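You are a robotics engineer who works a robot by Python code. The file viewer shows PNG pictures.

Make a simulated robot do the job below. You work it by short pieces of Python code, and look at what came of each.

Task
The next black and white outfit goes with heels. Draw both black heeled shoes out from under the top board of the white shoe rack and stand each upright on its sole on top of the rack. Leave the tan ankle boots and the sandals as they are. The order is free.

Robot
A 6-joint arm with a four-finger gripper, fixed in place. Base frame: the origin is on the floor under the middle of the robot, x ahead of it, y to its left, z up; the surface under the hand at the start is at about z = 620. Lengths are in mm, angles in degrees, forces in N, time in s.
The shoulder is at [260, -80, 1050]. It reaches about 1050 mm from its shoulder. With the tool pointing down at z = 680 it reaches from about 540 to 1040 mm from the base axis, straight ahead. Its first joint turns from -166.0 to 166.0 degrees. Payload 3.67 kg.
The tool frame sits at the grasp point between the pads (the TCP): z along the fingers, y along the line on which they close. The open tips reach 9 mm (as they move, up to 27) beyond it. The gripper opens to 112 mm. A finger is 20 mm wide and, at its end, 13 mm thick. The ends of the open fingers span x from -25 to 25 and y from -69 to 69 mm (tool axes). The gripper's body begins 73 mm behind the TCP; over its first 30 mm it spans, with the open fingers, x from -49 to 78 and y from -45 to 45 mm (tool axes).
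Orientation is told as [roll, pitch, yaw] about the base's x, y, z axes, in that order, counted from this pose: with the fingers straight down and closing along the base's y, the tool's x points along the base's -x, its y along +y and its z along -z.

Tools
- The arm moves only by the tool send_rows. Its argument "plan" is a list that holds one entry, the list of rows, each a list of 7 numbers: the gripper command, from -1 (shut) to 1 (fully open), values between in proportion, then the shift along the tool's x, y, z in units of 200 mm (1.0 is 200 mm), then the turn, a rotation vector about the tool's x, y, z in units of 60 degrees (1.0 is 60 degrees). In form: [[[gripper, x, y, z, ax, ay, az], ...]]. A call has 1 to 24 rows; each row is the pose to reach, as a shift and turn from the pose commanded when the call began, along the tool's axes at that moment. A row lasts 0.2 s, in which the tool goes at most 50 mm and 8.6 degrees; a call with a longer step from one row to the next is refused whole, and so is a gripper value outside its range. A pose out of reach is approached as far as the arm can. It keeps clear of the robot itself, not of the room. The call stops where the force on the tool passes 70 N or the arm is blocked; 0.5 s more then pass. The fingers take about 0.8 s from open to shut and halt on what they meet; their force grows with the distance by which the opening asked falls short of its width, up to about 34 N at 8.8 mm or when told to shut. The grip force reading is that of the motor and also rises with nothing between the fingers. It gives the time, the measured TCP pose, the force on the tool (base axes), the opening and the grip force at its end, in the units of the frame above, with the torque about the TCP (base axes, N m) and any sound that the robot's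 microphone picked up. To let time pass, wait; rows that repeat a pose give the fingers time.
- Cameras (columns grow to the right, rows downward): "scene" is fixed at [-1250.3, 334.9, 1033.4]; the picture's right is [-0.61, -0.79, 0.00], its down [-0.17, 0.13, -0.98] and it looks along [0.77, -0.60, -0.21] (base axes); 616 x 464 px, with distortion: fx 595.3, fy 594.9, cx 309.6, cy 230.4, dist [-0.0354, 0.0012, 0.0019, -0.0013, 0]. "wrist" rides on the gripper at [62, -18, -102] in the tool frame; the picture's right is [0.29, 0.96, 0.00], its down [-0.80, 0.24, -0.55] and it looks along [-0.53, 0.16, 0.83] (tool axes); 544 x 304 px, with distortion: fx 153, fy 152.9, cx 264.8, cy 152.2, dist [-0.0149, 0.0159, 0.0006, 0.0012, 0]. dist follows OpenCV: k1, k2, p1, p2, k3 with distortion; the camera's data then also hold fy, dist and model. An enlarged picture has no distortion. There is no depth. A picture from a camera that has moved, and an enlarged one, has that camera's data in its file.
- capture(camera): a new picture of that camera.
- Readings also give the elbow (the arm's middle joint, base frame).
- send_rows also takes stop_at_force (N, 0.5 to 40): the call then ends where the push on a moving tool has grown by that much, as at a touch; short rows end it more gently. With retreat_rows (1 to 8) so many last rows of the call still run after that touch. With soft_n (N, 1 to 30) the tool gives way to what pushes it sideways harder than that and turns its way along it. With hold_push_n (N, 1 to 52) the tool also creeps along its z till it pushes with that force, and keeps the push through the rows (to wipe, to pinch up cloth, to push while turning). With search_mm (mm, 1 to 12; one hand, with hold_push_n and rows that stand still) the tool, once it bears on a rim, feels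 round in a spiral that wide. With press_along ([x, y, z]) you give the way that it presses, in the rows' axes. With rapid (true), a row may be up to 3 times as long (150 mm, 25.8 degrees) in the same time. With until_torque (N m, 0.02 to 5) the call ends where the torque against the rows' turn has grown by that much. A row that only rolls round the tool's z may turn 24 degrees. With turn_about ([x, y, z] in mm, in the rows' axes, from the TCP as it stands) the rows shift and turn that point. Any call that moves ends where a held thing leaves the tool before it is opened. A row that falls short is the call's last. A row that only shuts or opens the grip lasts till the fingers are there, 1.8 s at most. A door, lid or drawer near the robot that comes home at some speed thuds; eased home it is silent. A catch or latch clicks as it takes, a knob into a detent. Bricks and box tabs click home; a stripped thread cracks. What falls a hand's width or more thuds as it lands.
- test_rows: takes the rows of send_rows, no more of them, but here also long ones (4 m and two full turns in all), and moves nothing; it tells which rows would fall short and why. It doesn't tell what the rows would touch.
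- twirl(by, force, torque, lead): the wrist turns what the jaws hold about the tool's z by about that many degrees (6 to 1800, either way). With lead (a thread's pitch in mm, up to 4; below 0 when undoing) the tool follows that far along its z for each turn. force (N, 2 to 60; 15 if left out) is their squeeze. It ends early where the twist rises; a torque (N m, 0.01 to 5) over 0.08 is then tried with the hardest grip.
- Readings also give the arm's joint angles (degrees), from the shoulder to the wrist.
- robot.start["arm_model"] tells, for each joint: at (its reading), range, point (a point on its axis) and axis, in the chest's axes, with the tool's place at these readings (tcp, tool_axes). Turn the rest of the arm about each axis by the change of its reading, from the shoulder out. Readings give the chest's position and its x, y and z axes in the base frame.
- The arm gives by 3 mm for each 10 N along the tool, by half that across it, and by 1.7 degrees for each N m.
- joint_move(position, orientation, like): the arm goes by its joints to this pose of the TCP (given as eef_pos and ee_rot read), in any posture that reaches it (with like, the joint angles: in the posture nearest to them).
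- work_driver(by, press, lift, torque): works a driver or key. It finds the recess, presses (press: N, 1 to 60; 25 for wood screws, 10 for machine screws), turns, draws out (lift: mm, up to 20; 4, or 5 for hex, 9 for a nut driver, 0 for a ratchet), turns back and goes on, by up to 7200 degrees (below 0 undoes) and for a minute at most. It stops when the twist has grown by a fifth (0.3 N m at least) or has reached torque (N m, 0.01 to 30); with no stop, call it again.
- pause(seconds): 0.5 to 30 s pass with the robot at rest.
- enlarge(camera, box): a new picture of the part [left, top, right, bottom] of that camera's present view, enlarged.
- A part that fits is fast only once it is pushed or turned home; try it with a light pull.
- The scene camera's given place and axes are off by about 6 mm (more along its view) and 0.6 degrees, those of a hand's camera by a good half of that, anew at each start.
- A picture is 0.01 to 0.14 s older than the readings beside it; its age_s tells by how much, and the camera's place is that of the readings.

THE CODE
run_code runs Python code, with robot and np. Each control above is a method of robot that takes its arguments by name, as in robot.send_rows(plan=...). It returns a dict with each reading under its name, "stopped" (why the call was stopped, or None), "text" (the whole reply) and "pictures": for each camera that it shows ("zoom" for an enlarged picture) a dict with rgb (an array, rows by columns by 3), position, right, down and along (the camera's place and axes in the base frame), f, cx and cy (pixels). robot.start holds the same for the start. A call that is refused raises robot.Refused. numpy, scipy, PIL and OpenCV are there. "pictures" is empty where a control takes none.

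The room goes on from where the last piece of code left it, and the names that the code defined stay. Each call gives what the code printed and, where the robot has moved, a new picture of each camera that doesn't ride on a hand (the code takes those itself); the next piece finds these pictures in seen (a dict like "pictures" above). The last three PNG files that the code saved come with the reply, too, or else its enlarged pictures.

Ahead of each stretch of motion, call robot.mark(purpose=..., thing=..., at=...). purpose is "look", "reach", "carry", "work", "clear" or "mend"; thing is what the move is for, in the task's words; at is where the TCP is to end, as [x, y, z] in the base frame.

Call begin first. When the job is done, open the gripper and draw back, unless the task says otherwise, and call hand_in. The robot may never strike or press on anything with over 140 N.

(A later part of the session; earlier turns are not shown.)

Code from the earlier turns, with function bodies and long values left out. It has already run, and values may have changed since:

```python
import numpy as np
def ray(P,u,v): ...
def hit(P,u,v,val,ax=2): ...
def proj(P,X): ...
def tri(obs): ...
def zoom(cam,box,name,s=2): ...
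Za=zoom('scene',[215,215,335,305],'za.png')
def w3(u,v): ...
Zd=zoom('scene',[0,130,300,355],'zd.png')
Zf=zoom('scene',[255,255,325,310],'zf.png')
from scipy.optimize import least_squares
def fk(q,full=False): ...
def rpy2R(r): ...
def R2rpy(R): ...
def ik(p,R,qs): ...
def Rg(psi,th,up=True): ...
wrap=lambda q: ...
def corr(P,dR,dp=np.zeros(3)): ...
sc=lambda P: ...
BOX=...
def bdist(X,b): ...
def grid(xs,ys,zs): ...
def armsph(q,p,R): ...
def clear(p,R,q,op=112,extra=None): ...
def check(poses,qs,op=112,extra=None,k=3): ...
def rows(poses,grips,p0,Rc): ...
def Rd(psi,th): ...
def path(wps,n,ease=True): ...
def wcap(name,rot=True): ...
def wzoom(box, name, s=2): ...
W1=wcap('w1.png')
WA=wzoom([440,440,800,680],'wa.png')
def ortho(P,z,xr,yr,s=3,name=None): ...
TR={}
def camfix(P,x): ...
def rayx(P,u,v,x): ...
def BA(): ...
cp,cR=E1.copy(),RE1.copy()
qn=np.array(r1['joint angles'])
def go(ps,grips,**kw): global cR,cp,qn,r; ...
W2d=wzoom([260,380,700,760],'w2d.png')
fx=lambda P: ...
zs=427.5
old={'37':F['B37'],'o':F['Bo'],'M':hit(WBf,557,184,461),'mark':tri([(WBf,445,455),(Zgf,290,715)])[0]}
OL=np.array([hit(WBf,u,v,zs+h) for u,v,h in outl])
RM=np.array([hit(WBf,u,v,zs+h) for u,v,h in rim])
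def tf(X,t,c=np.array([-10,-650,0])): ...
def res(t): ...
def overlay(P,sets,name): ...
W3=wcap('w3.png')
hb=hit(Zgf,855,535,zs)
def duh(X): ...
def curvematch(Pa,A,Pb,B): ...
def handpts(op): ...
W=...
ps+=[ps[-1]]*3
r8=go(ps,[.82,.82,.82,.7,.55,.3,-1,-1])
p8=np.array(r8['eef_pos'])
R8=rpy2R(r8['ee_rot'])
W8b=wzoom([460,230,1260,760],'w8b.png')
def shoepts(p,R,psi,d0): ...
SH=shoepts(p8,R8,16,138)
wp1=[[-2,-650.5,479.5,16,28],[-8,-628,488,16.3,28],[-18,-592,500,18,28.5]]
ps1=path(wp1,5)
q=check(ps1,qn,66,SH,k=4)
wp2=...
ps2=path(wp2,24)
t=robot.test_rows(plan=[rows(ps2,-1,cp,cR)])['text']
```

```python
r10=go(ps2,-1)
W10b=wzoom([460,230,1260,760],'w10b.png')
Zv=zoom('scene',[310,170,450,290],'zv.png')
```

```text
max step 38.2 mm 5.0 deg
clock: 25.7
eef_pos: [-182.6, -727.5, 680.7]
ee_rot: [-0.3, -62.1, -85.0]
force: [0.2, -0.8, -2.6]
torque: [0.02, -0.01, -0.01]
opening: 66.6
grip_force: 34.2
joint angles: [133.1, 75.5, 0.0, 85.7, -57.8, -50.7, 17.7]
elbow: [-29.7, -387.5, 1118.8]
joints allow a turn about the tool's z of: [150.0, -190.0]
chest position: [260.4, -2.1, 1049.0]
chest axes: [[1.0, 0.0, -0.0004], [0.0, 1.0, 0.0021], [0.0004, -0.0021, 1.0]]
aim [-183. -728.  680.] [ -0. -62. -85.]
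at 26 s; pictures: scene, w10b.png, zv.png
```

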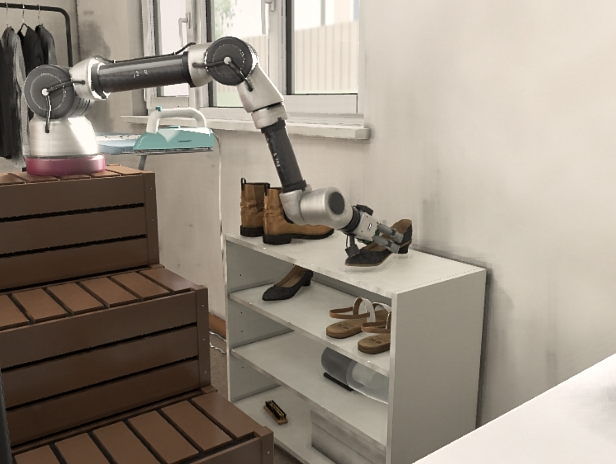

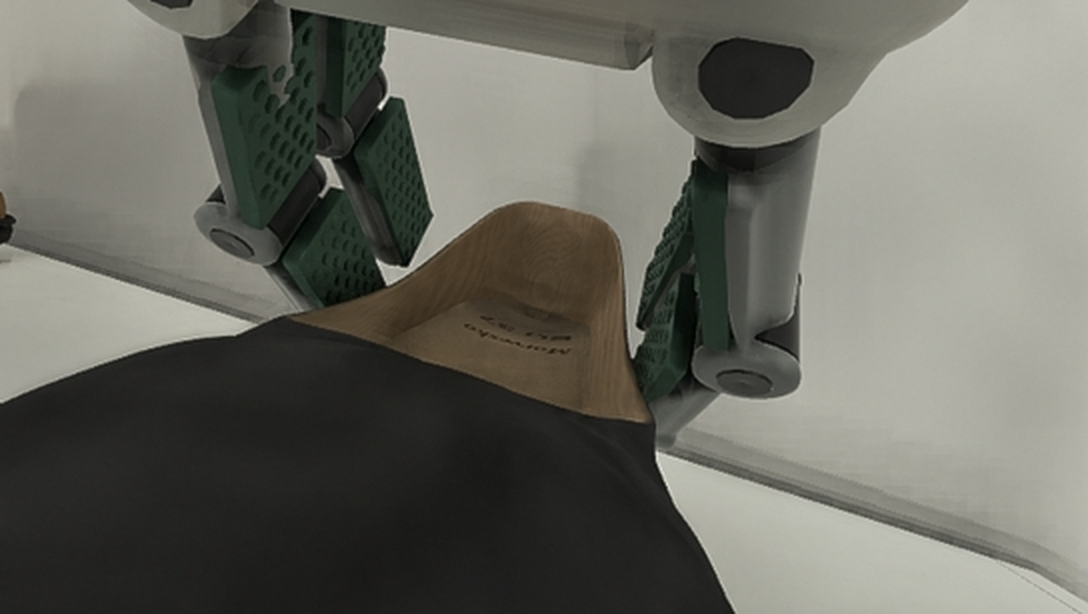

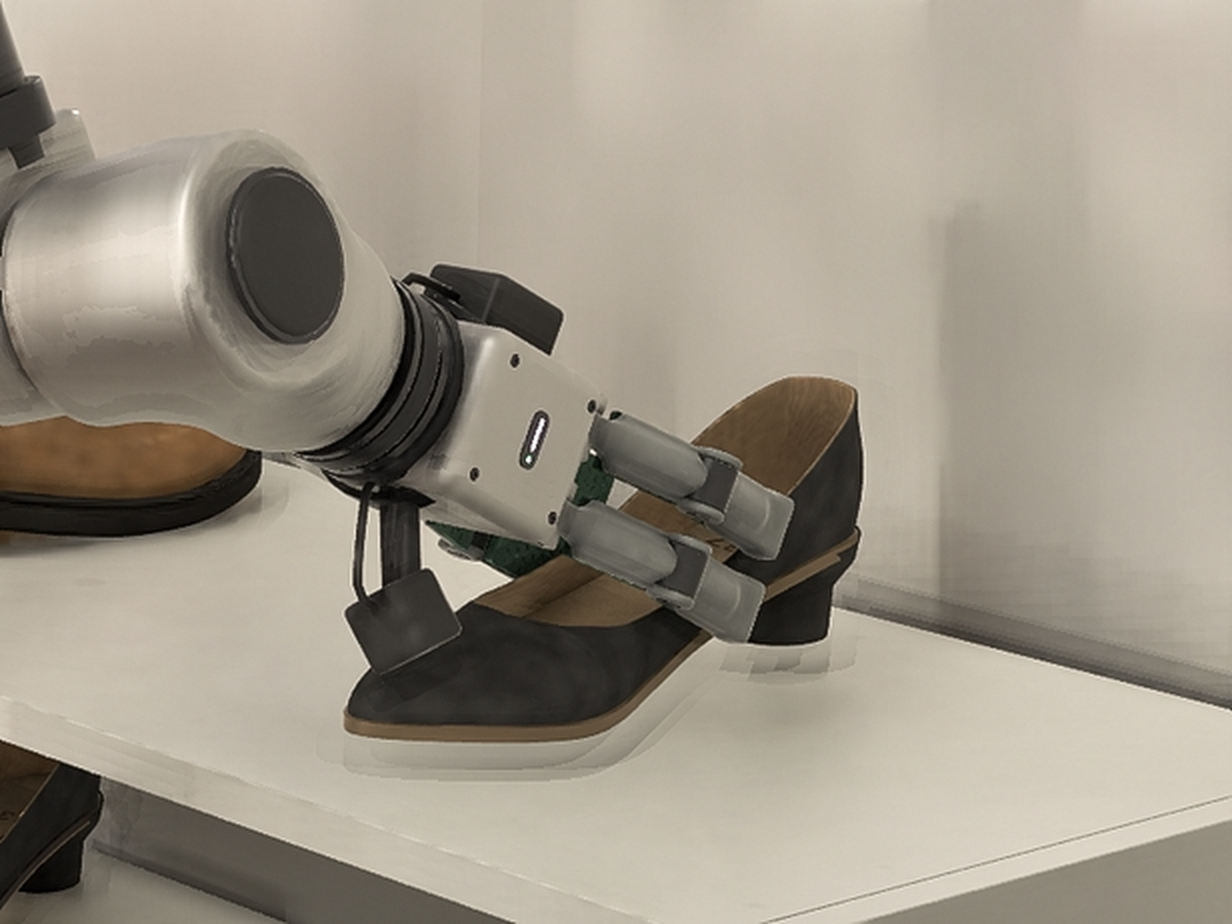

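```python
ps=[(np.array([-183,-728,z],float),Rd(5,28)) for z in (676,672.5,670,668,666.5,665)]
r11=go(ps,-1,stop_at_force=3)
Zw=zoom('scene',[330,200,430,285],'zw.png')
```

```text
max step 4.0 mm 0.0 deg
clock: 27.1
eef_pos: [-182.8, -728.8, 671.9]
ee_rot: [-0.2, -62.1, -84.9]
force: [0.7, 1.0, -2.1]
torque: [-0.08, -0.02, 0.01]
opening: 66.6
grip_force: 33.6
joint angles: [133.1, 76.7, 0.0, 84.7, -57.7, -50.8, 17.6]
elbow: [-29.7, -386.6, 1108.9]
joints allow a turn about the tool's z of: [150.0, -190.0]
chest position: [260.3, -2.0, 1049.0]
chest axes: [[1.0, 0.0, -0.0004], [0.0, 1.0, 0.002], [0.0004, -0.002, 1.0]]
stopped in row 5: the force on the tool changed by as much as was asked; the commanded pose now lies on the row's line, as far along as the tool got
aim [-183. -728.  665.] [ -0. -62. -85.]
at 27 s; pictures: scene, zw.png
```

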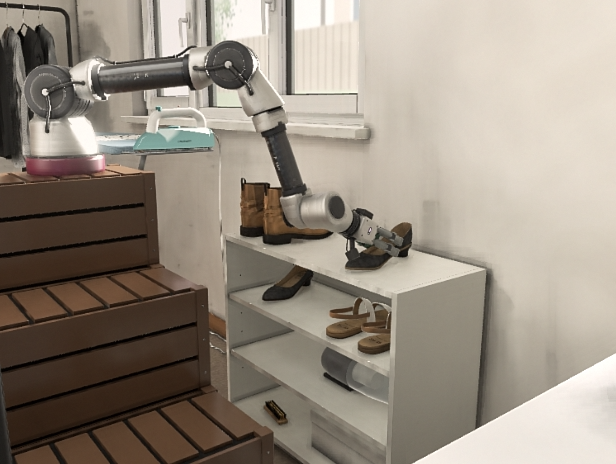

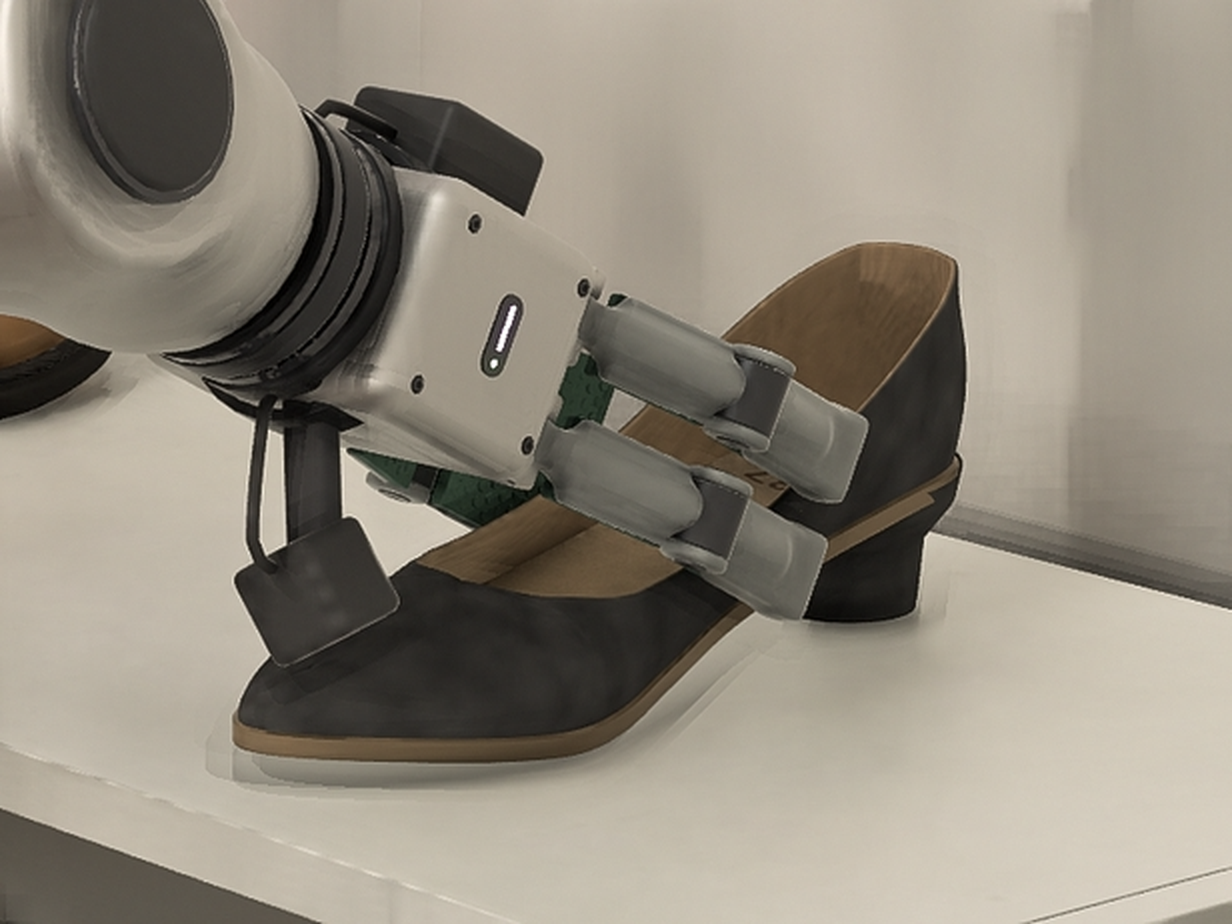

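```python
cp,cR=np.array([-183,-728,671.6]),Rd(5,28)
WAf=fx(WA);Zff=fx(Zf);W2df=fx(W2d)
for n,a_,b_ in [('37',(731,165),(778,348)),('o',(702,178),(700,378)),('mark',(464,341),(232,650))]:
    print(n,hit(WAf,*a_,old[n][2]),hit(Zff,*b_,old[n][2]))
obs=[('37',WAf,731,165),('37',Zff,778,348),('o',WAf,702,178),('o',Zff,700,378),('mark',WAf,464,341),('mark',Zff,232,650)]
sN=least_squares(res,[220,-30,0]);tA=sN.x;print(tA,sN.fun)
print(tf(OL,tA)); print('ball',tf([-13.6,-648.3,zs],tA))
overlay(WAf,[(tf(OL,tA),'red'),(tf(RM,tA),'cyan')],'ov1.png')
overlay(Zff,[(tf(OL,tA),'red'),(tf(RM,tA),'cyan'),(tf([hb],tA),'lime')],'ov2.png')
overlay(fx(W3),[(tf(OL,tA),'red'),(tf(RM,tA),'cyan'),(tf([hb],tA),'lime')],'ov3.png')
```

```text
37 [ 258.8 -795.5  463.1] [ 259.6 -795.3  463.1]
o [ 256.6 -774.8  461.2] [ 257.5 -774.8  461.2]
mark [ 200.1 -616.1  453.3] [ 192.6 -621.5  453.3]
[228.5 -26.8  -6.4] [-0.2 -0.5  0.5 -0.1 -0.6  0.9 -0.4  0.3 -1.2 -0.3 -0.1 -0.6  2.  -1.2
  3.9 -0.5  1.6 -3.9]
[[ 252.7 -659.   433.5]
 [ 240.9 -642.3  433.5]
 [ 224.7 -625.   435.5]
 [ 210.9 -612.7  437.5]
 [ 200.4 -605.8  439.5]
 [ 193.  -606.9  440.5]
 [ 185.4 -615.3  439.5]
 [ 180.5 -629.5  437.5]
 [ 176.6 -649.6  435.5]
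 [ 174.5 -670.6  433.5]
 [ 175.7 -685.1  433.5]
 [ 183.2 -701.9  435.5]]
ball [ 215.1 -674.7  427.5]
at 27 s; pictures: ov1.png, ov2.png, ov3.png
```

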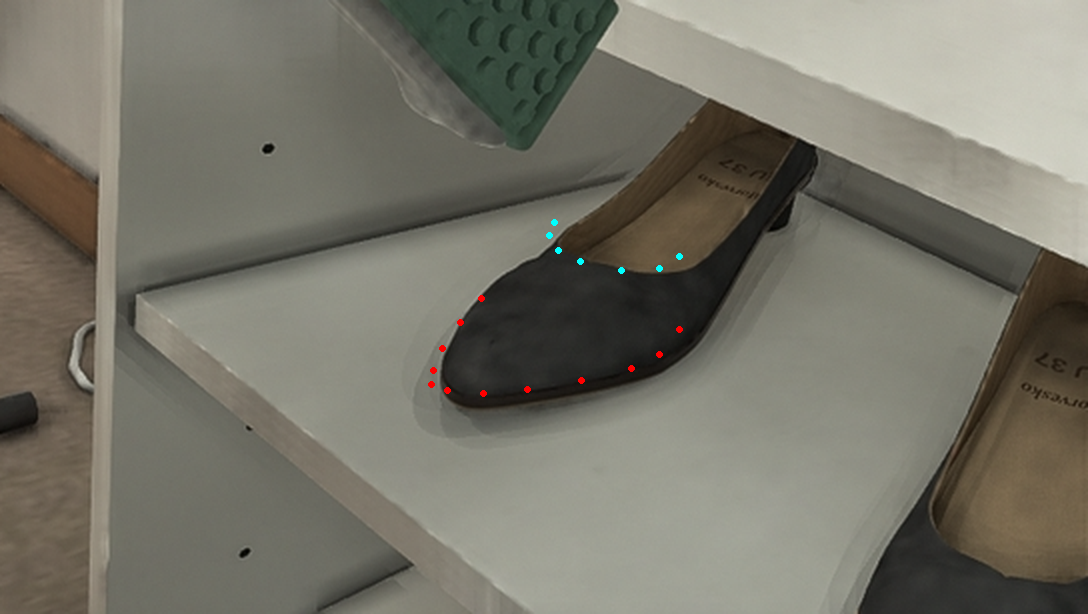

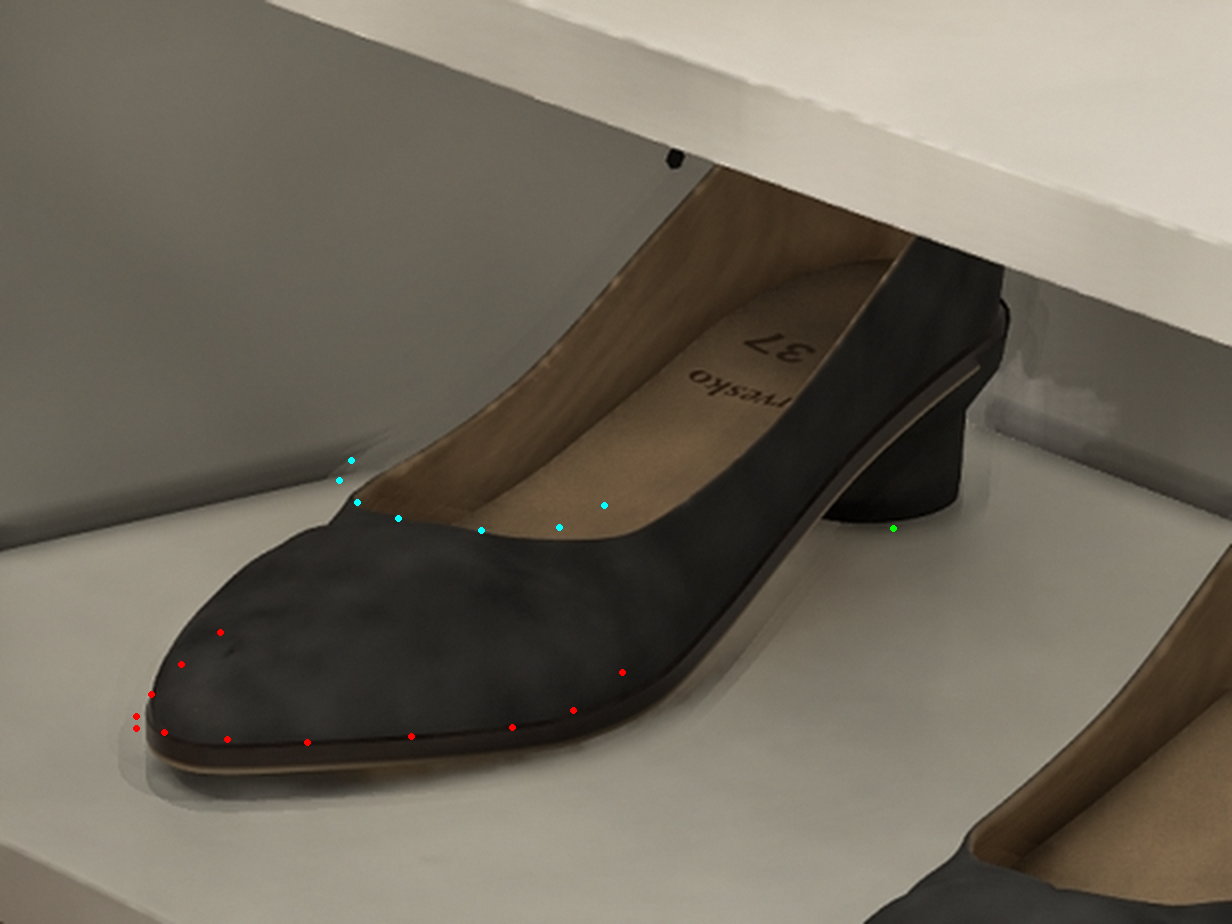

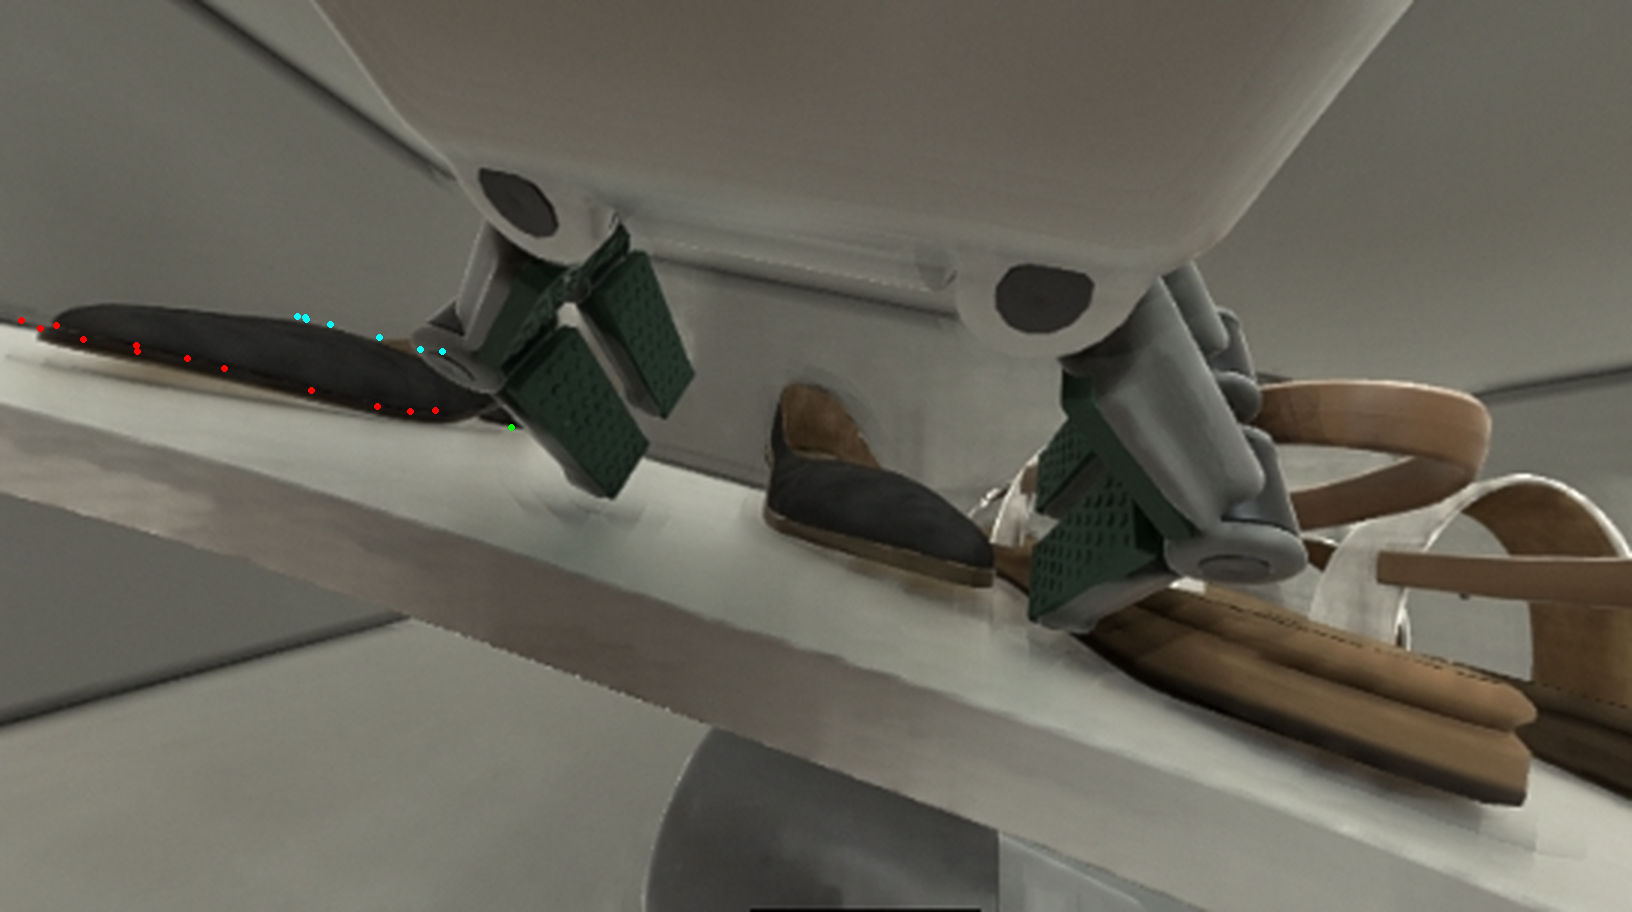

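```python
Zaf=fx(Za);Zdf=fx(Zd)
for n,uv in [('near heel back',(492,283)),('near',(560,303)),('far heel back',(259,203)),('far',(320,225)),('near side',(778,290)),('near side2',(1060,252))]: print(n,hit(Zaf,*uv,619))
for x in (150,170): print('near loop',hit(Zdf,1088,222,x,0),'shaft',hit(Zdf,1085,300,x,0))
for x in (260,280): print('far loop',hit(Zdf,992,203,x,0),'shaft',hit(Zdf,989,300,x,0))
BOX['top']=([-400,-880,601],[350,-563,620]);BOX['boots']=([85,-870,620],[325,-588,795])
BOX['shoeB']=([-235,-840,620],[-145,-590,660]);BOX.pop('shoeA')
wp=[[-183,-728,670.3,5,28],[-187,-680,696,5,29],[-186,-600,718,6,32],[-140,-515,705,10,40],[-50,-487,640,13,45],[50,-492,570,15,43],[135,-520,512,15,36],[184,-568,478,15,30]]
ps=path(wp,21)
q=check(ps,qn,112,k=4)
check([(np.array([213,-678,461.5]),Rd(15,26.5))],q,112,k=6)
```

```text
near heel back [ 177.3 -598.3  619. ]
near [ 145.6 -600.2  619. ]
far heel back [ 306.2 -599.5  619. ]
far [ 269.9 -598.4  619. ]
near side [ 121.7 -658.8  619. ]
near side2 [ 111.2 -753.3  619. ]
near loop [ 150.  -588.2  797.7] shaft [ 150.  -585.   743.2]
near loop [ 170.  -601.5  794.5] shaft [ 170.  -598.2  739.2]
far loop [ 260.  -578.   800.3] shaft [ 260.  -573.9  729.4]
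far loop [ 280.  -590.2  797.3] shaft [ 280.  -586.   725.4]
0 [-185. -713.  680.] [134.  75.  87. -59. -51.  17.] e0 cam/shoeB:-1 fing/shoeB:6 body/shoeB:30 fing/top:33
1 [-187. -682.  695.] [136.  72.  93. -60. -52.  15.] e0 fing/shoeB:12 cam/shoeB:30 body/shoeB:46 fing/top:49
2 [-187. -649.  708.] [139.  68.  99. -61. -53.  13.] e0 fing/shoeB:23 fing/top:61 body/shoeB:61 cam/shoeB:65
3 [-186. -615.  717.] [141.  66. 104. -63. -53.  11.] e0 fing/shoeB:32 fing/top:71 body/shoeB:85 cam/shoeB:100
4 [-184. -584.  718.] [144.  64. 107. -66. -53.  10.] e0 fing/shoeB:33 fing/top:72 body/shoeB:107 body/top:125
5 [-171. -553.  714.] [145.  62. 112. -67. -52.   7.] e0 fing/shoeB:46 fing/top:69 body/shoeB:130 body/top:140
6 [-152. -526.  709.] [146.  60. 116. -68. -50.   4.] e0 fing/shoeB:63 fing/top:73 body/shoeB:148 body/top:153
7 [-133. -510.  702.] [146.  60. 120. -67. -49.   1.] e0 fing/shoeB:70 fing/top:75 cam/step2:147 body/shoeB:155
8 [-108. -499.  685.] [144.  60. 122. -64. -48.  -3.] e0 fing/shoeB:66 fing/top:73 cam/step2:127 fing/boots:145
9 [ -80. -490.  663.] [142.  62. 125. -59. -49.  -8.] e0 fing/top:63 fing/shoeB:63 cam/step2:109 w2/step3:123
10 [ -51. -487.  641.] [139.  65. 126. -54. -51. -12.] e0 fing/top:49 fing/shoeB:72 w2/step3:99 cam/step2:99
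11 [ -23. -487.  621.] [136.  68. 127. -50. -54. -16.] e0 fing/top:38 w2/step3:79 fing/shoeB:87 fend/step3:94
12 [   6. -489.  601.] [133.  71. 127. -46. -57. -18.] e0 fing/top:34 w2/step3:59 fend/step3:73 fing/boots:92
13 [  35. -491.  581.] [130.  75. 127. -42. -61. -20.] e0 fing/top:33 w2/step3:43 fend/step3:54 fore/step3:81
14 [  62. -494.  562.] [126.  78. 127. -39. -65. -21.] e0 w2/step3:31 fend/step3:39 fing/top:40 w2/step2:68
15 [  90. -500.  543.] [121.  82. 125. -36. -70. -21.] e0 w2/step3:28 fend/step3:31 fing/top:49 w2/step2:52
16 [ 116. -510.  525.] [117.  86. 123. -33. -75. -20.] e0 w2/step3:30 fend/step3:32 w2/step2:42 w3/step2:46
17 [ 139. -523.  509.] [112.  90. 120. -30. -79. -18.] e0 w2/step3:33 fend/step3:37 w2/step2:40 fend/step2:43
18 [ 161. -540.  494.] [108.  93. 116. -27. -82. -15.] e0 w2/step3:43 w2/step2:43 fing/shelf:45 fend/step3:46
19 [ 177. -558.  483.] [104.  95. 112. -25. -83. -13.] e0 fing/shelf:30 w2/step2:54 w2/step3:54 under/top:57
20 [ 184. -568.  478.] [102.  96. 110. -24. -84. -12.] e0 fing/shelf:24 under/top:54 w2/step2:60 w2/step3:60
0 [ 213. -678.  462.] [ 95.  99.  93. -19. -74.  -4.] e0 fing/shelf:8 cam/shelf:10 w3/top:30 elb/boots:30 under/top:31 flange/top:39
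at 27 s; pictures: none, as the robot has not moved
```

```python
pd=(np.array([-183,-728,670.2]),Rd(5,28))
t=robot.test_rows(plan=[rows([pd,pd]+ps,1,cp,cR)])['text'];print(t)
if 'every row' in t:
    robot.mark(purpose='clear',thing='first black heeled shoe, on top of the rack',at=ps[5][0].round().tolist())
    r12=go([pd,pd]+ps[:6],[-1,.65,.8,1,1,1,1,1])
    Zx=zoom('scene',[300,180,440,290],'zx.png')
    W12=wcap('w12.png')
```

```text
max step 37.1 mm 3.2 deg
every row is in reach
max step 35.4 mm 3.0 deg
clock: 29.9
eef_pos: [-171.7, -554.3, 712.8]
ee_rot: [-0.2, -54.3, -82.3]
force: [-0.3, 0.5, -0.2]
torque: [-0.02, 0.01, -0.02]
opening: 111.7
grip_force: 0.1
joint angles: [145.5, 61.8, 0.0, 112.0, -67.2, -51.8, 6.9]
elbow: [-66.1, -303.3, 1213.4]
joints allow a turn about the tool's z of: [160.0, -180.0]
chest position: [260.3, -1.5, 1049.0]
chest axes: [[1.0, 0.0, -0.0004], [0.0, 1.0, 0.0015], [0.0004, -0.0015, 1.0]]
aim [-171.1 -552.6  714.4] [  0.  -54.3 -82.3]
at 30 s; pictures: scene, zx.png, w12.png
```

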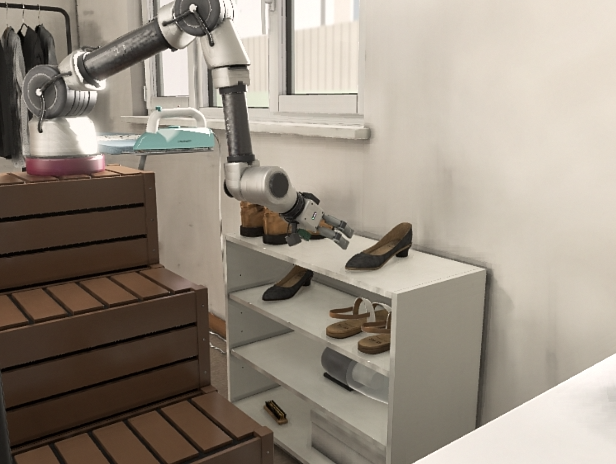

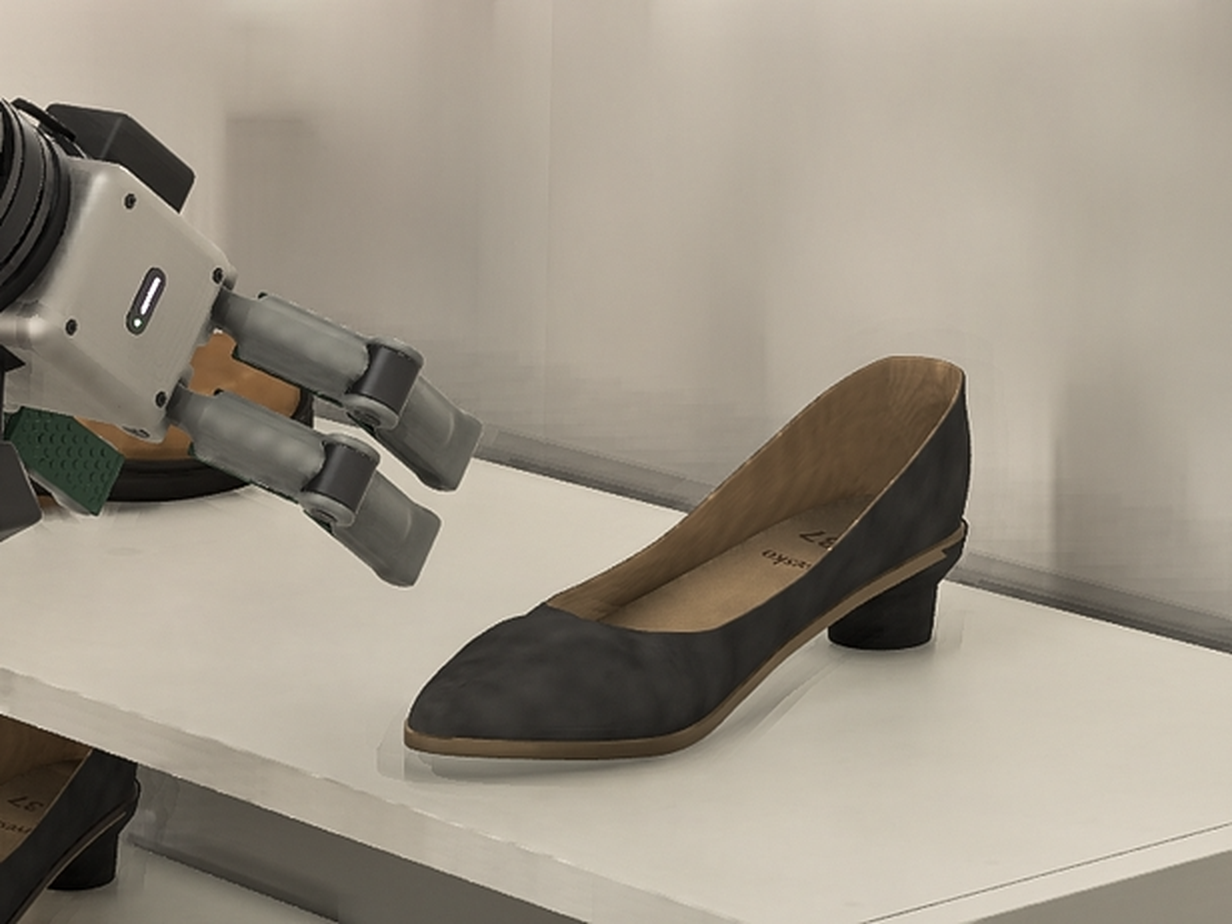

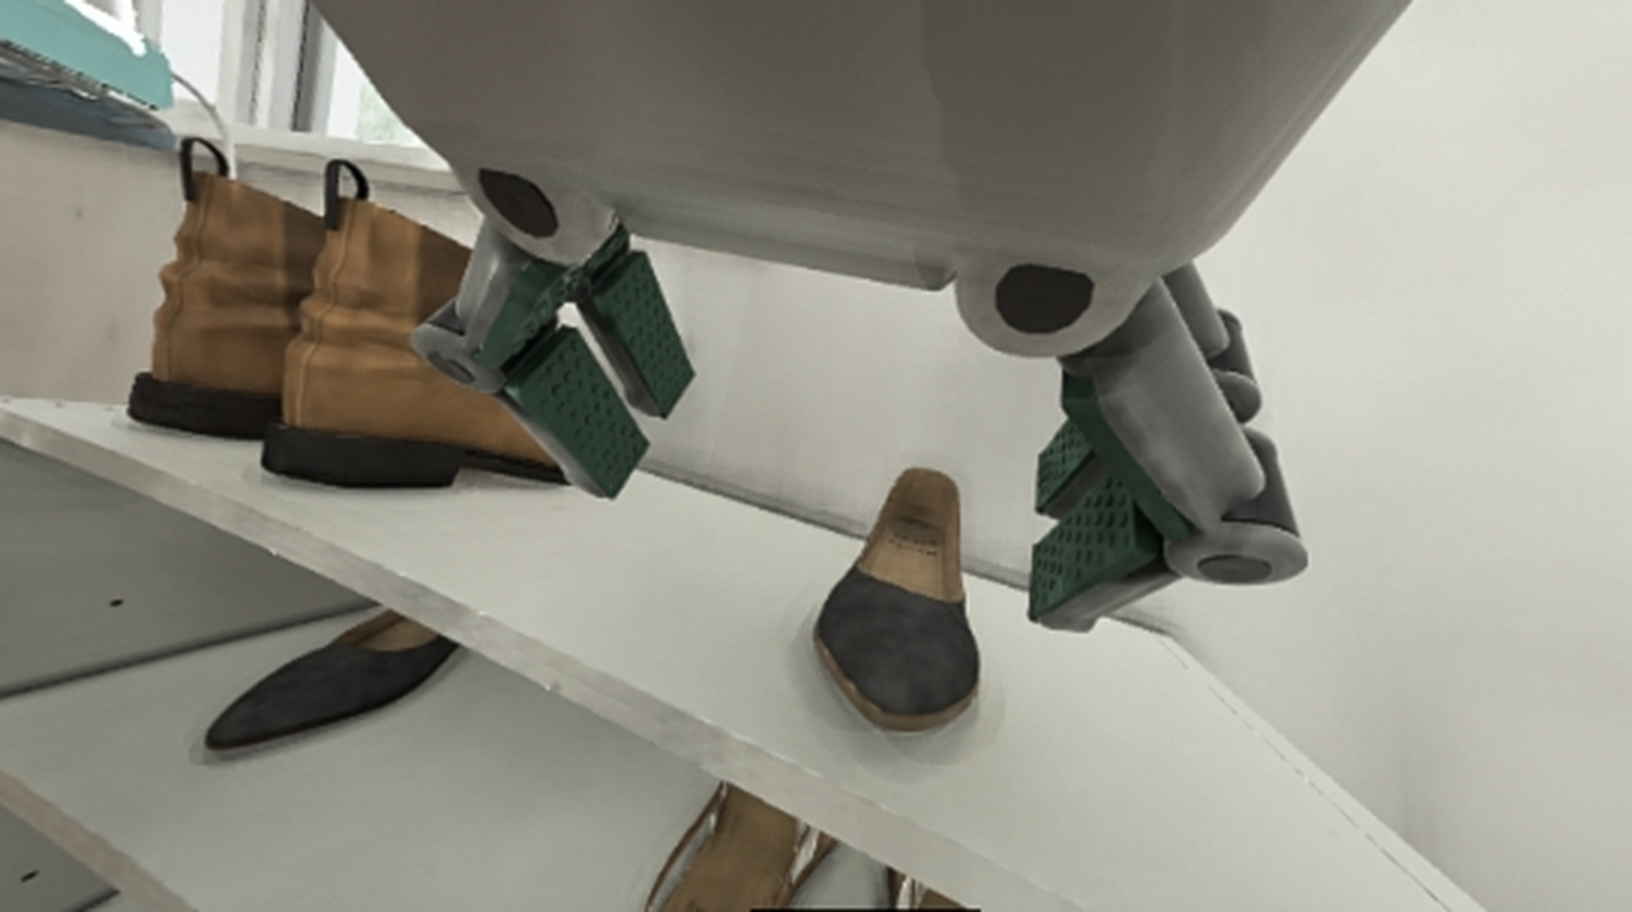

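```python
R12=rpy2R(r12['ee_rot']);TR[id(W12)]=R12;W12f=fx(W12)
print('iron heel',tri([(W12f,170,106),(Zdf,877,80)]))
print('near loop',tri([(W12f,340,160),(Zdf,1095,220)]),'far loop',tri([(W12f,197,139),(Zdf,1000,201)]))
print('board foot',hit(fx(W1),420,600,10),hit(fx(W1),0,725,10))
print('boot side',hit(W12f,452,486,620),hit(W12f,560,484,620),hit(W12f,330,484,620))
q,e=ik(np.array([213,-678,461.5]),Rd(15,26.5),[95,99,0,93,-19,-74,-4]);print(fk(q,True)[2])
overlay(W12f,[(tf(OL,tA),'red'),(tf(RM,tA),'cyan')],'ov3.png')
```

```text
iron heel (array([ 618.7, -690.4,  866.1]), [np.float64(7.548557972699743), np.float64(7.548557972700026)])
near loop (array([ 149.5, -594.1,  798.9]), [np.float64(0.42757593856776277), np.float64(0.42757593856805587)]) far loop (array([ 278.3, -596.5,  798.9]), [np.float64(0.5709944470102086), np.float64(0.5709944470099381)])
board foot [ 925.5 -753.3   10. ] [ 923.5 -381.3   10. ]
boot side [ 126.2 -663.3  620. ] [ 117.5 -742.4  620. ] [ 141.5 -608.9  620. ]
[[ 259.9  -79.3  900.5]
 [ 259.9  -79.3 1050.5]
 [ 248.4 -204.5 1031.5]
 [ 222.2 -491.   948. ]
 [ 220.8 -507.   822.2]
 [ 158.3 -473.6  567.1]
 [ 174.5 -534.1  535.8]]
at 30 s; pictures: ov3.png
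```

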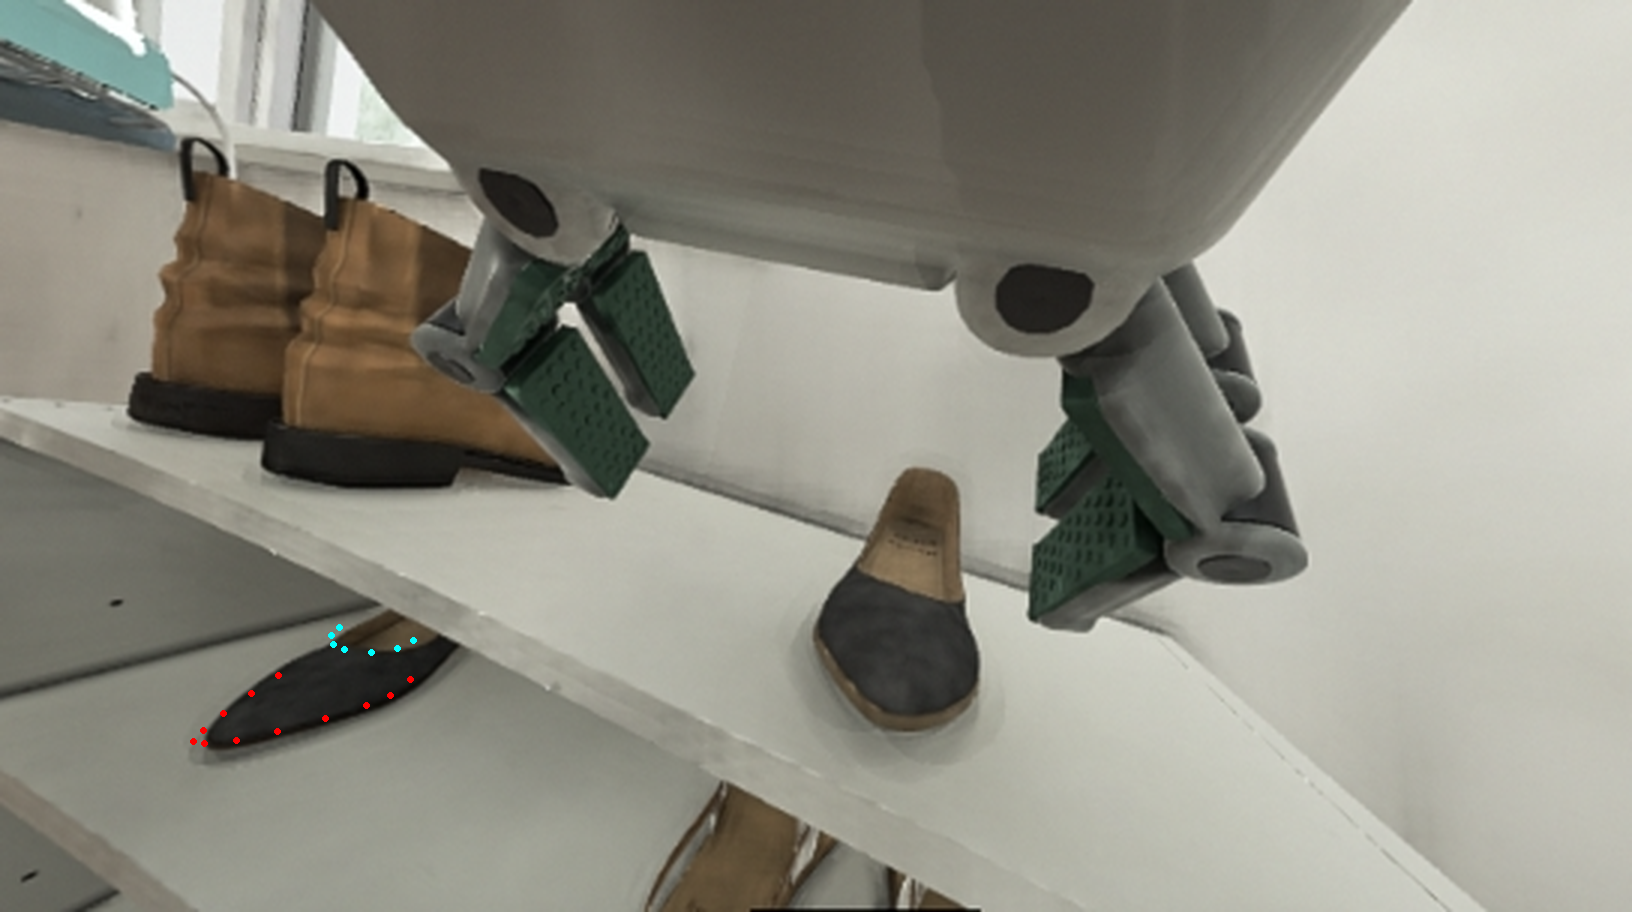

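```python
robot.mark(purpose='reach',thing='second black heeled shoe',at=[213,-678,461.5])
r13=go(ps[6:],1)
p13=np.array(r13['eef_pos']);R13=rpy2R(r13['ee_rot'])
W13=wcap('w13.png');TR[id(W13)]=R13
W13b=wzoom([640,340,1140,680],'w13b.png');TR[id(W13b)]=R13
Zy=zoom('scene',[130,150,370,340],'zy.png')
```

```text
max step 37.1 mm 3.2 deg
clock: 33.5
eef_pos: [183.8, -567.4, 477.1]
ee_rot: [-0.3, -59.8, -74.9]
force: [0.0, -0.1, 0.5]
torque: [-0.01, -0.02, -0.02]
opening: 111.7
grip_force: 0.0
joint angles: [102.6, 96.2, 0.0, 110.3, -23.7, -83.9, -12.1]
elbow: [166.9, -487.9, 963.8]
joints allow a turn about the tool's z of: [180.0, -160.0]
chest position: [260.8, -1.8, 1048.9]
chest axes: [[1.0, 0.0001, -0.0009], [-0.0001, 1.0, 0.0019], [0.0009, -0.0019, 1.0]]
aim [ 184. -568.  478.] [ -0. -60. -75.]
at 34 s; pictures: scene, w13.png, w13b.png, zy.png
```

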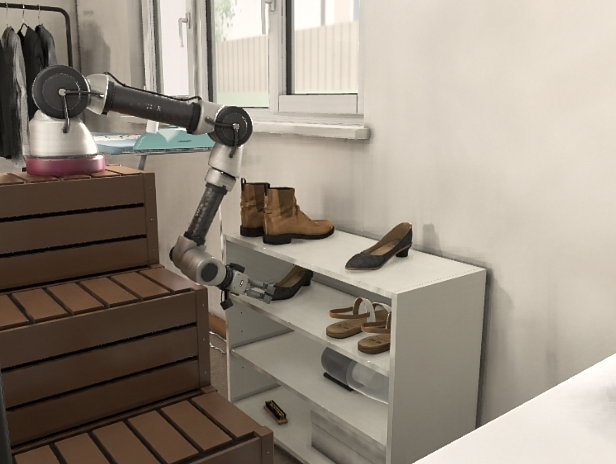

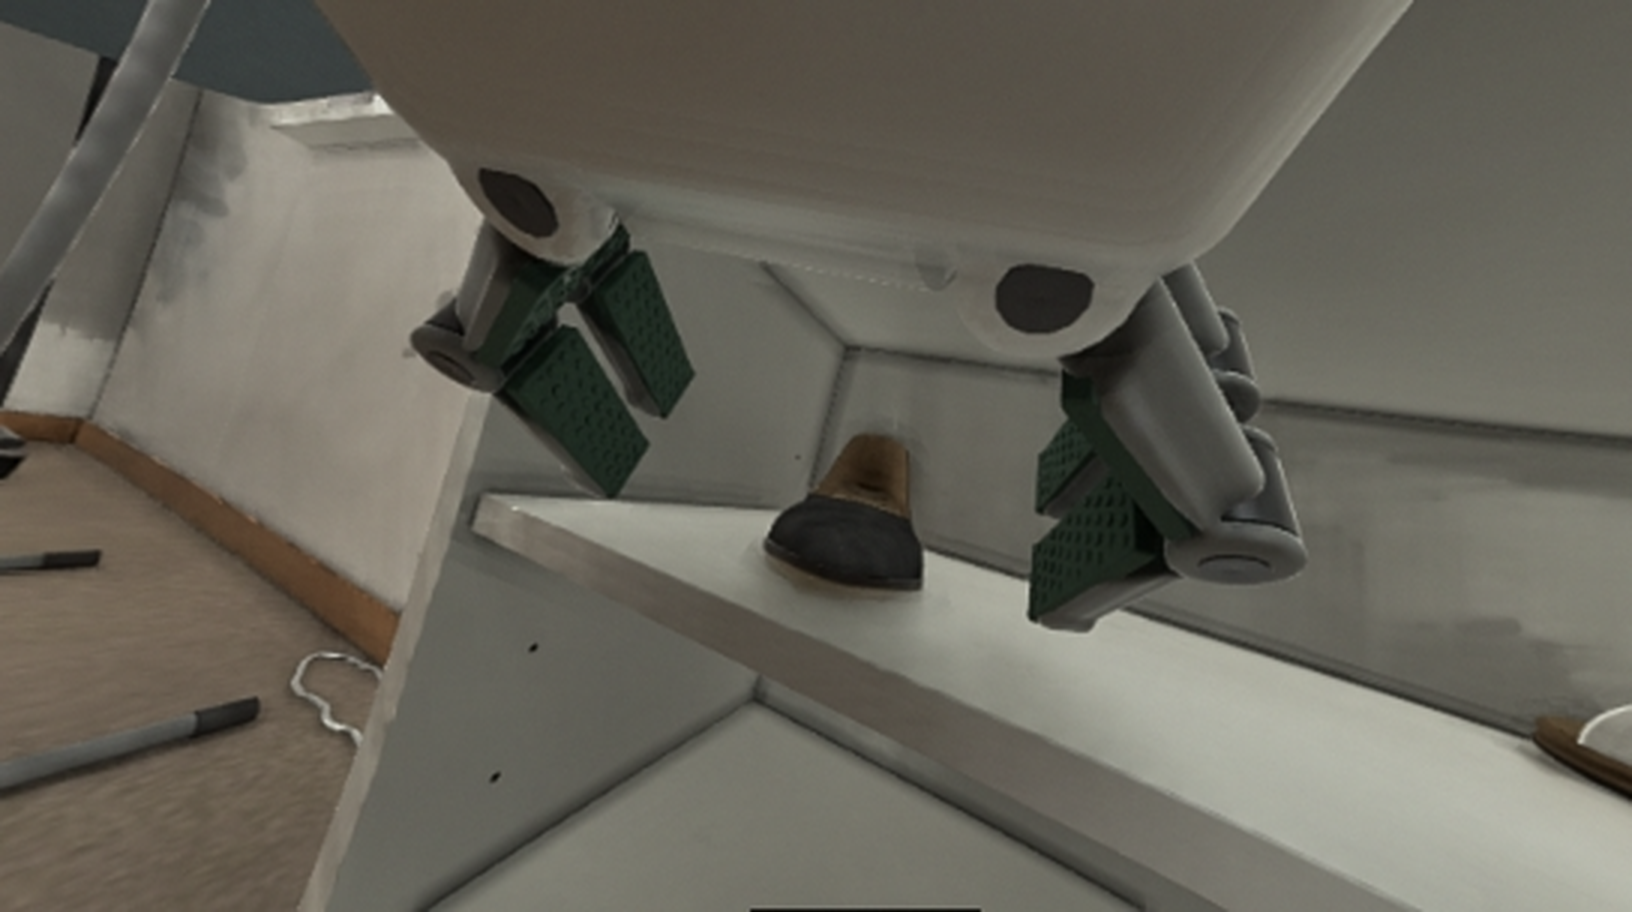

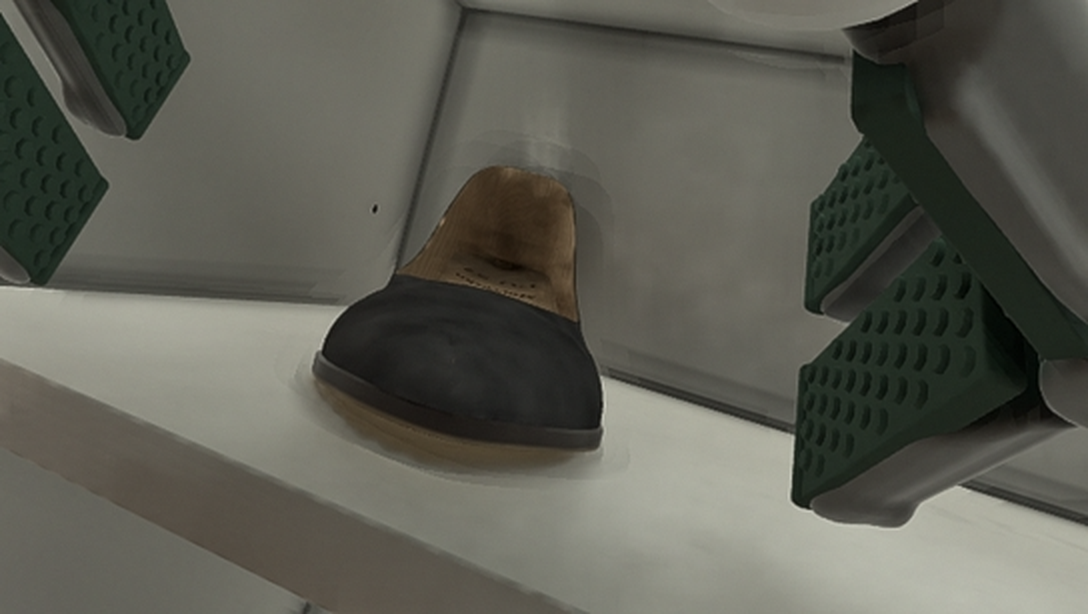

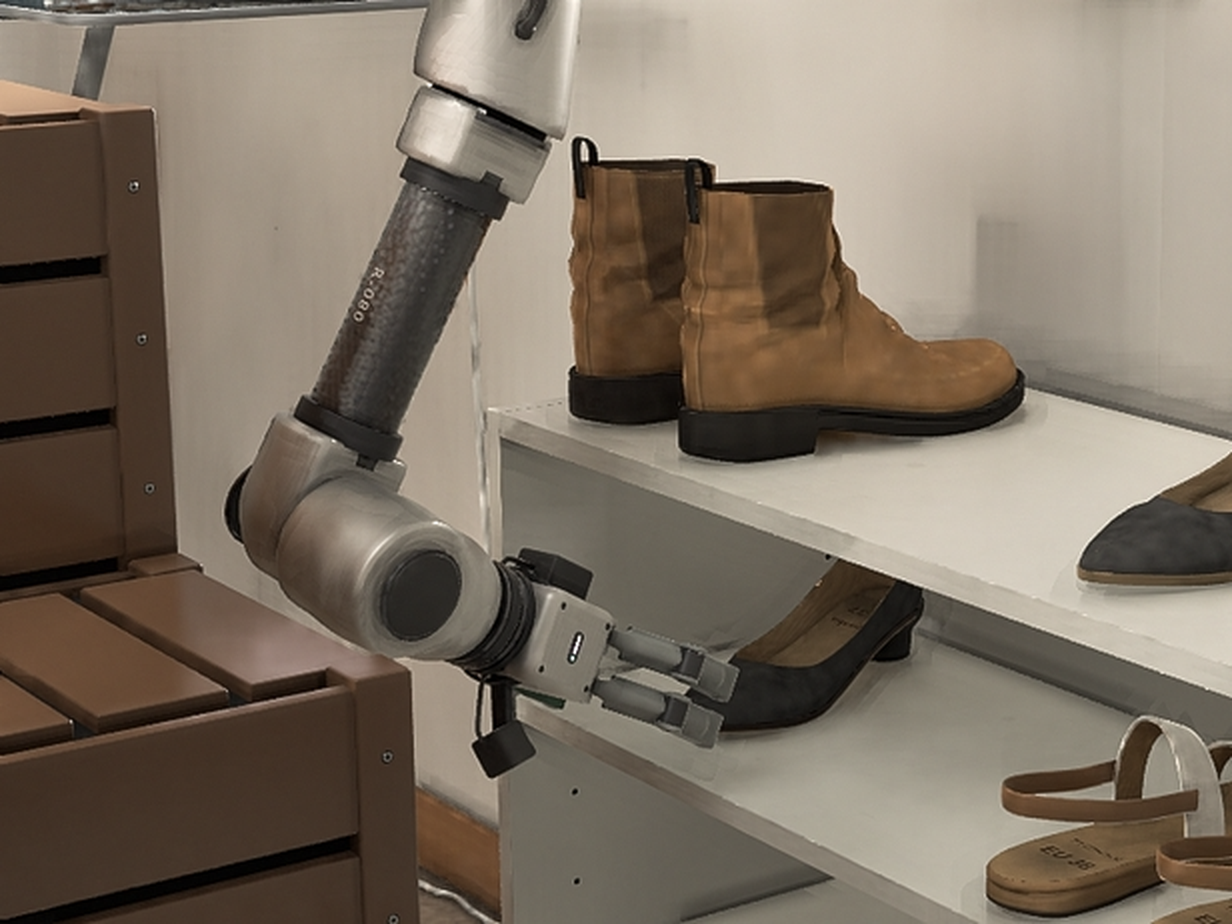

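```python
W13f=fx(W13b)
def onplane(P,u,v,pt,n):
    o,d=ray(P,u,v);return o+d*((np.array(pt)-o)@n)/(d@n)
a=np.radians(15);fA=np.array([np.sin(a),-np.cos(a),0]);lA=np.array([np.cos(a),np.sin(a),0]);bA=np.array([213,-677,zs])
for n,(u1,v1),(u2,v2),dd in [('ball',(312,365),(603,436),-12),('rim',(395,272),(578,322),25),('text',(456,275),(537,297),107),('heel top',(478,175),(568,190),160)]:
    X1=onplane(W13f,u1,v1,bA+fA*dd,fA);X2=onplane(W13f,u2,v2,bA+fA*dd,fA)
    print(n,((X1-bA)@lA).round(1),((X2-bA)@lA).round(1),'mid',(((X1+X2)/2-bA)@lA).round(1),X1[2].round(1),X2[2].round(1))
print('mark',tri([(W13f,450,345),(WAf,464,341),(Zff,232,650)]))
print('o',tri([(W13f,459,276),(WAf,702,178),(Zff,700,378)]))
print('shelf corner',tri([(fx(W13),485,494),(WAf,141,295),(W2df,357,72)]))
print('tip',[hit(fx(W3),40,332,x,0) for x in (190,195)],hit(W12f,207,742,zs+12),hit(W2df,621,130,192,0))
```

```text
ball 41.5 -39.9 mid 0.8 430.9 434.9
rim 32.8 -27.5 mid 2.7 459.9 459.9
text 23.4 -11.5 mid 6.0 460.7 460.7
heel top 32.0 -11.8 mid 10.1 508.1 511.6
mark (array([ 198.5, -620.3,  452.4]), [np.float64(0.29872457794916496), np.float64(4.393904753439703), np.float64(4.255505033803638)])
o (array([ 262.5, -778.9,  459.3]), [np.float64(1.5517113365431208), np.float64(1.6845833831485004), np.float64(0.34657528636921586)])
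shelf corner (array([ 335. , -573.1,  427.5]), [np.float64(1.9149188306554508), np.float64(1.3993184601807171), np.float64(0.7262080605103758)])
tip [array([ 190. , -604.1,  437.9]), array([ 195. , -606.2,  437.6])] [ 194.7 -608.4  439.5] [ 192.  -605.1  438.3]
at 34 s; pictures: none, as the robot has not moved
```

```python
ps=path([[184,-568,478,15,30],[194,-610,467,16.5,28],[205,-647,462.5,17,26.8],[214.5,-678,461.5,17,26.5]],7)
check(ps,qn,112,k=4)
robot.mark(purpose='reach',thing='second black heeled shoe',at=[214.5,-678,461.5])
r14=go(ps+[ps[-1]]*3,[1]*7+[.55,-1,-1])
p14=np.array(r14['eef_pos']);R14=rpy2R(r14['ee_rot'])
W14b=wzoom([460,230,1260,760],'w14b.png');TR[id(W14b)]=R14
Zz=zoom('scene',[190,220,330,330],'zz.png')
```

```text
0 [ 186. -577.  475.] [102.  97. 108. -24. -83. -11.] e0 fing/shelf:21 under/top:51 elb/boots:67 w2/step2:68
1 [ 190. -596.  470.] [101.  97. 105. -24. -82. -10.] e0 fing/shelf:16 under/top:46 elb/boots:60 body/shelf:65
2 [ 195. -615.  466.] [100.  98. 102. -24. -80.  -9.] e0 fing/shelf:12 under/top:42 body/shelf:51 elb/boots:53
3 [ 201. -634.  464.] [ 99.  98.  99. -23. -78.  -8.] e0 fing/shelf:10 under/top:36 cam/shelf:42 body/shelf:44
4 [ 207. -654.  462.] [ 98.  98.  96. -23. -77.  -6.] e0 fing/shelf:8 cam/shelf:24 under/top:30 elb/boots:39
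5 [ 212. -670.  462.] [ 97.  98.  94. -22. -75.  -5.] e0 fing/shelf:8 cam/shelf:15 under/top:30 elb/boots:34
6 [ 214. -678.  461.] [ 96.  98.  93. -21. -74.  -5.] e0 fing/shelf:8 cam/shelf:10 w3/top:30 under/top:31
max step 20.7 mm 1.2 deg
clock: 36.8
eef_pos: [214.9, -677.7, 461.4]
ee_rot: [-0.1, -63.5, -72.8]
force: [-0.8, 1.2, 2.7]
mean force: [-0.13, 1.01, 1.77]
torque: [-0.05, -0.02, -0.06]
opening: 81.6
grip_force: 33.8
joint angles: [96.3, 98.3, 0.0, 93.2, -21.7, -74.2, -4.8]
elbow: [213.4, -489.3, 950.4]
joints allow a turn about the tool's z of: [170.0, -160.0]
chest position: [260.8, -1.9, 1048.9]
chest axes: [[1.0, 0.0, -0.0009], [0.0, 1.0, 0.0019], [0.0009, -0.0019, 1.0]]
aim [ 214.5 -678.   461.5] [  0.  -63.5 -73. ]
at 37 s; pictures: scene, w14b.png, zz.png
```

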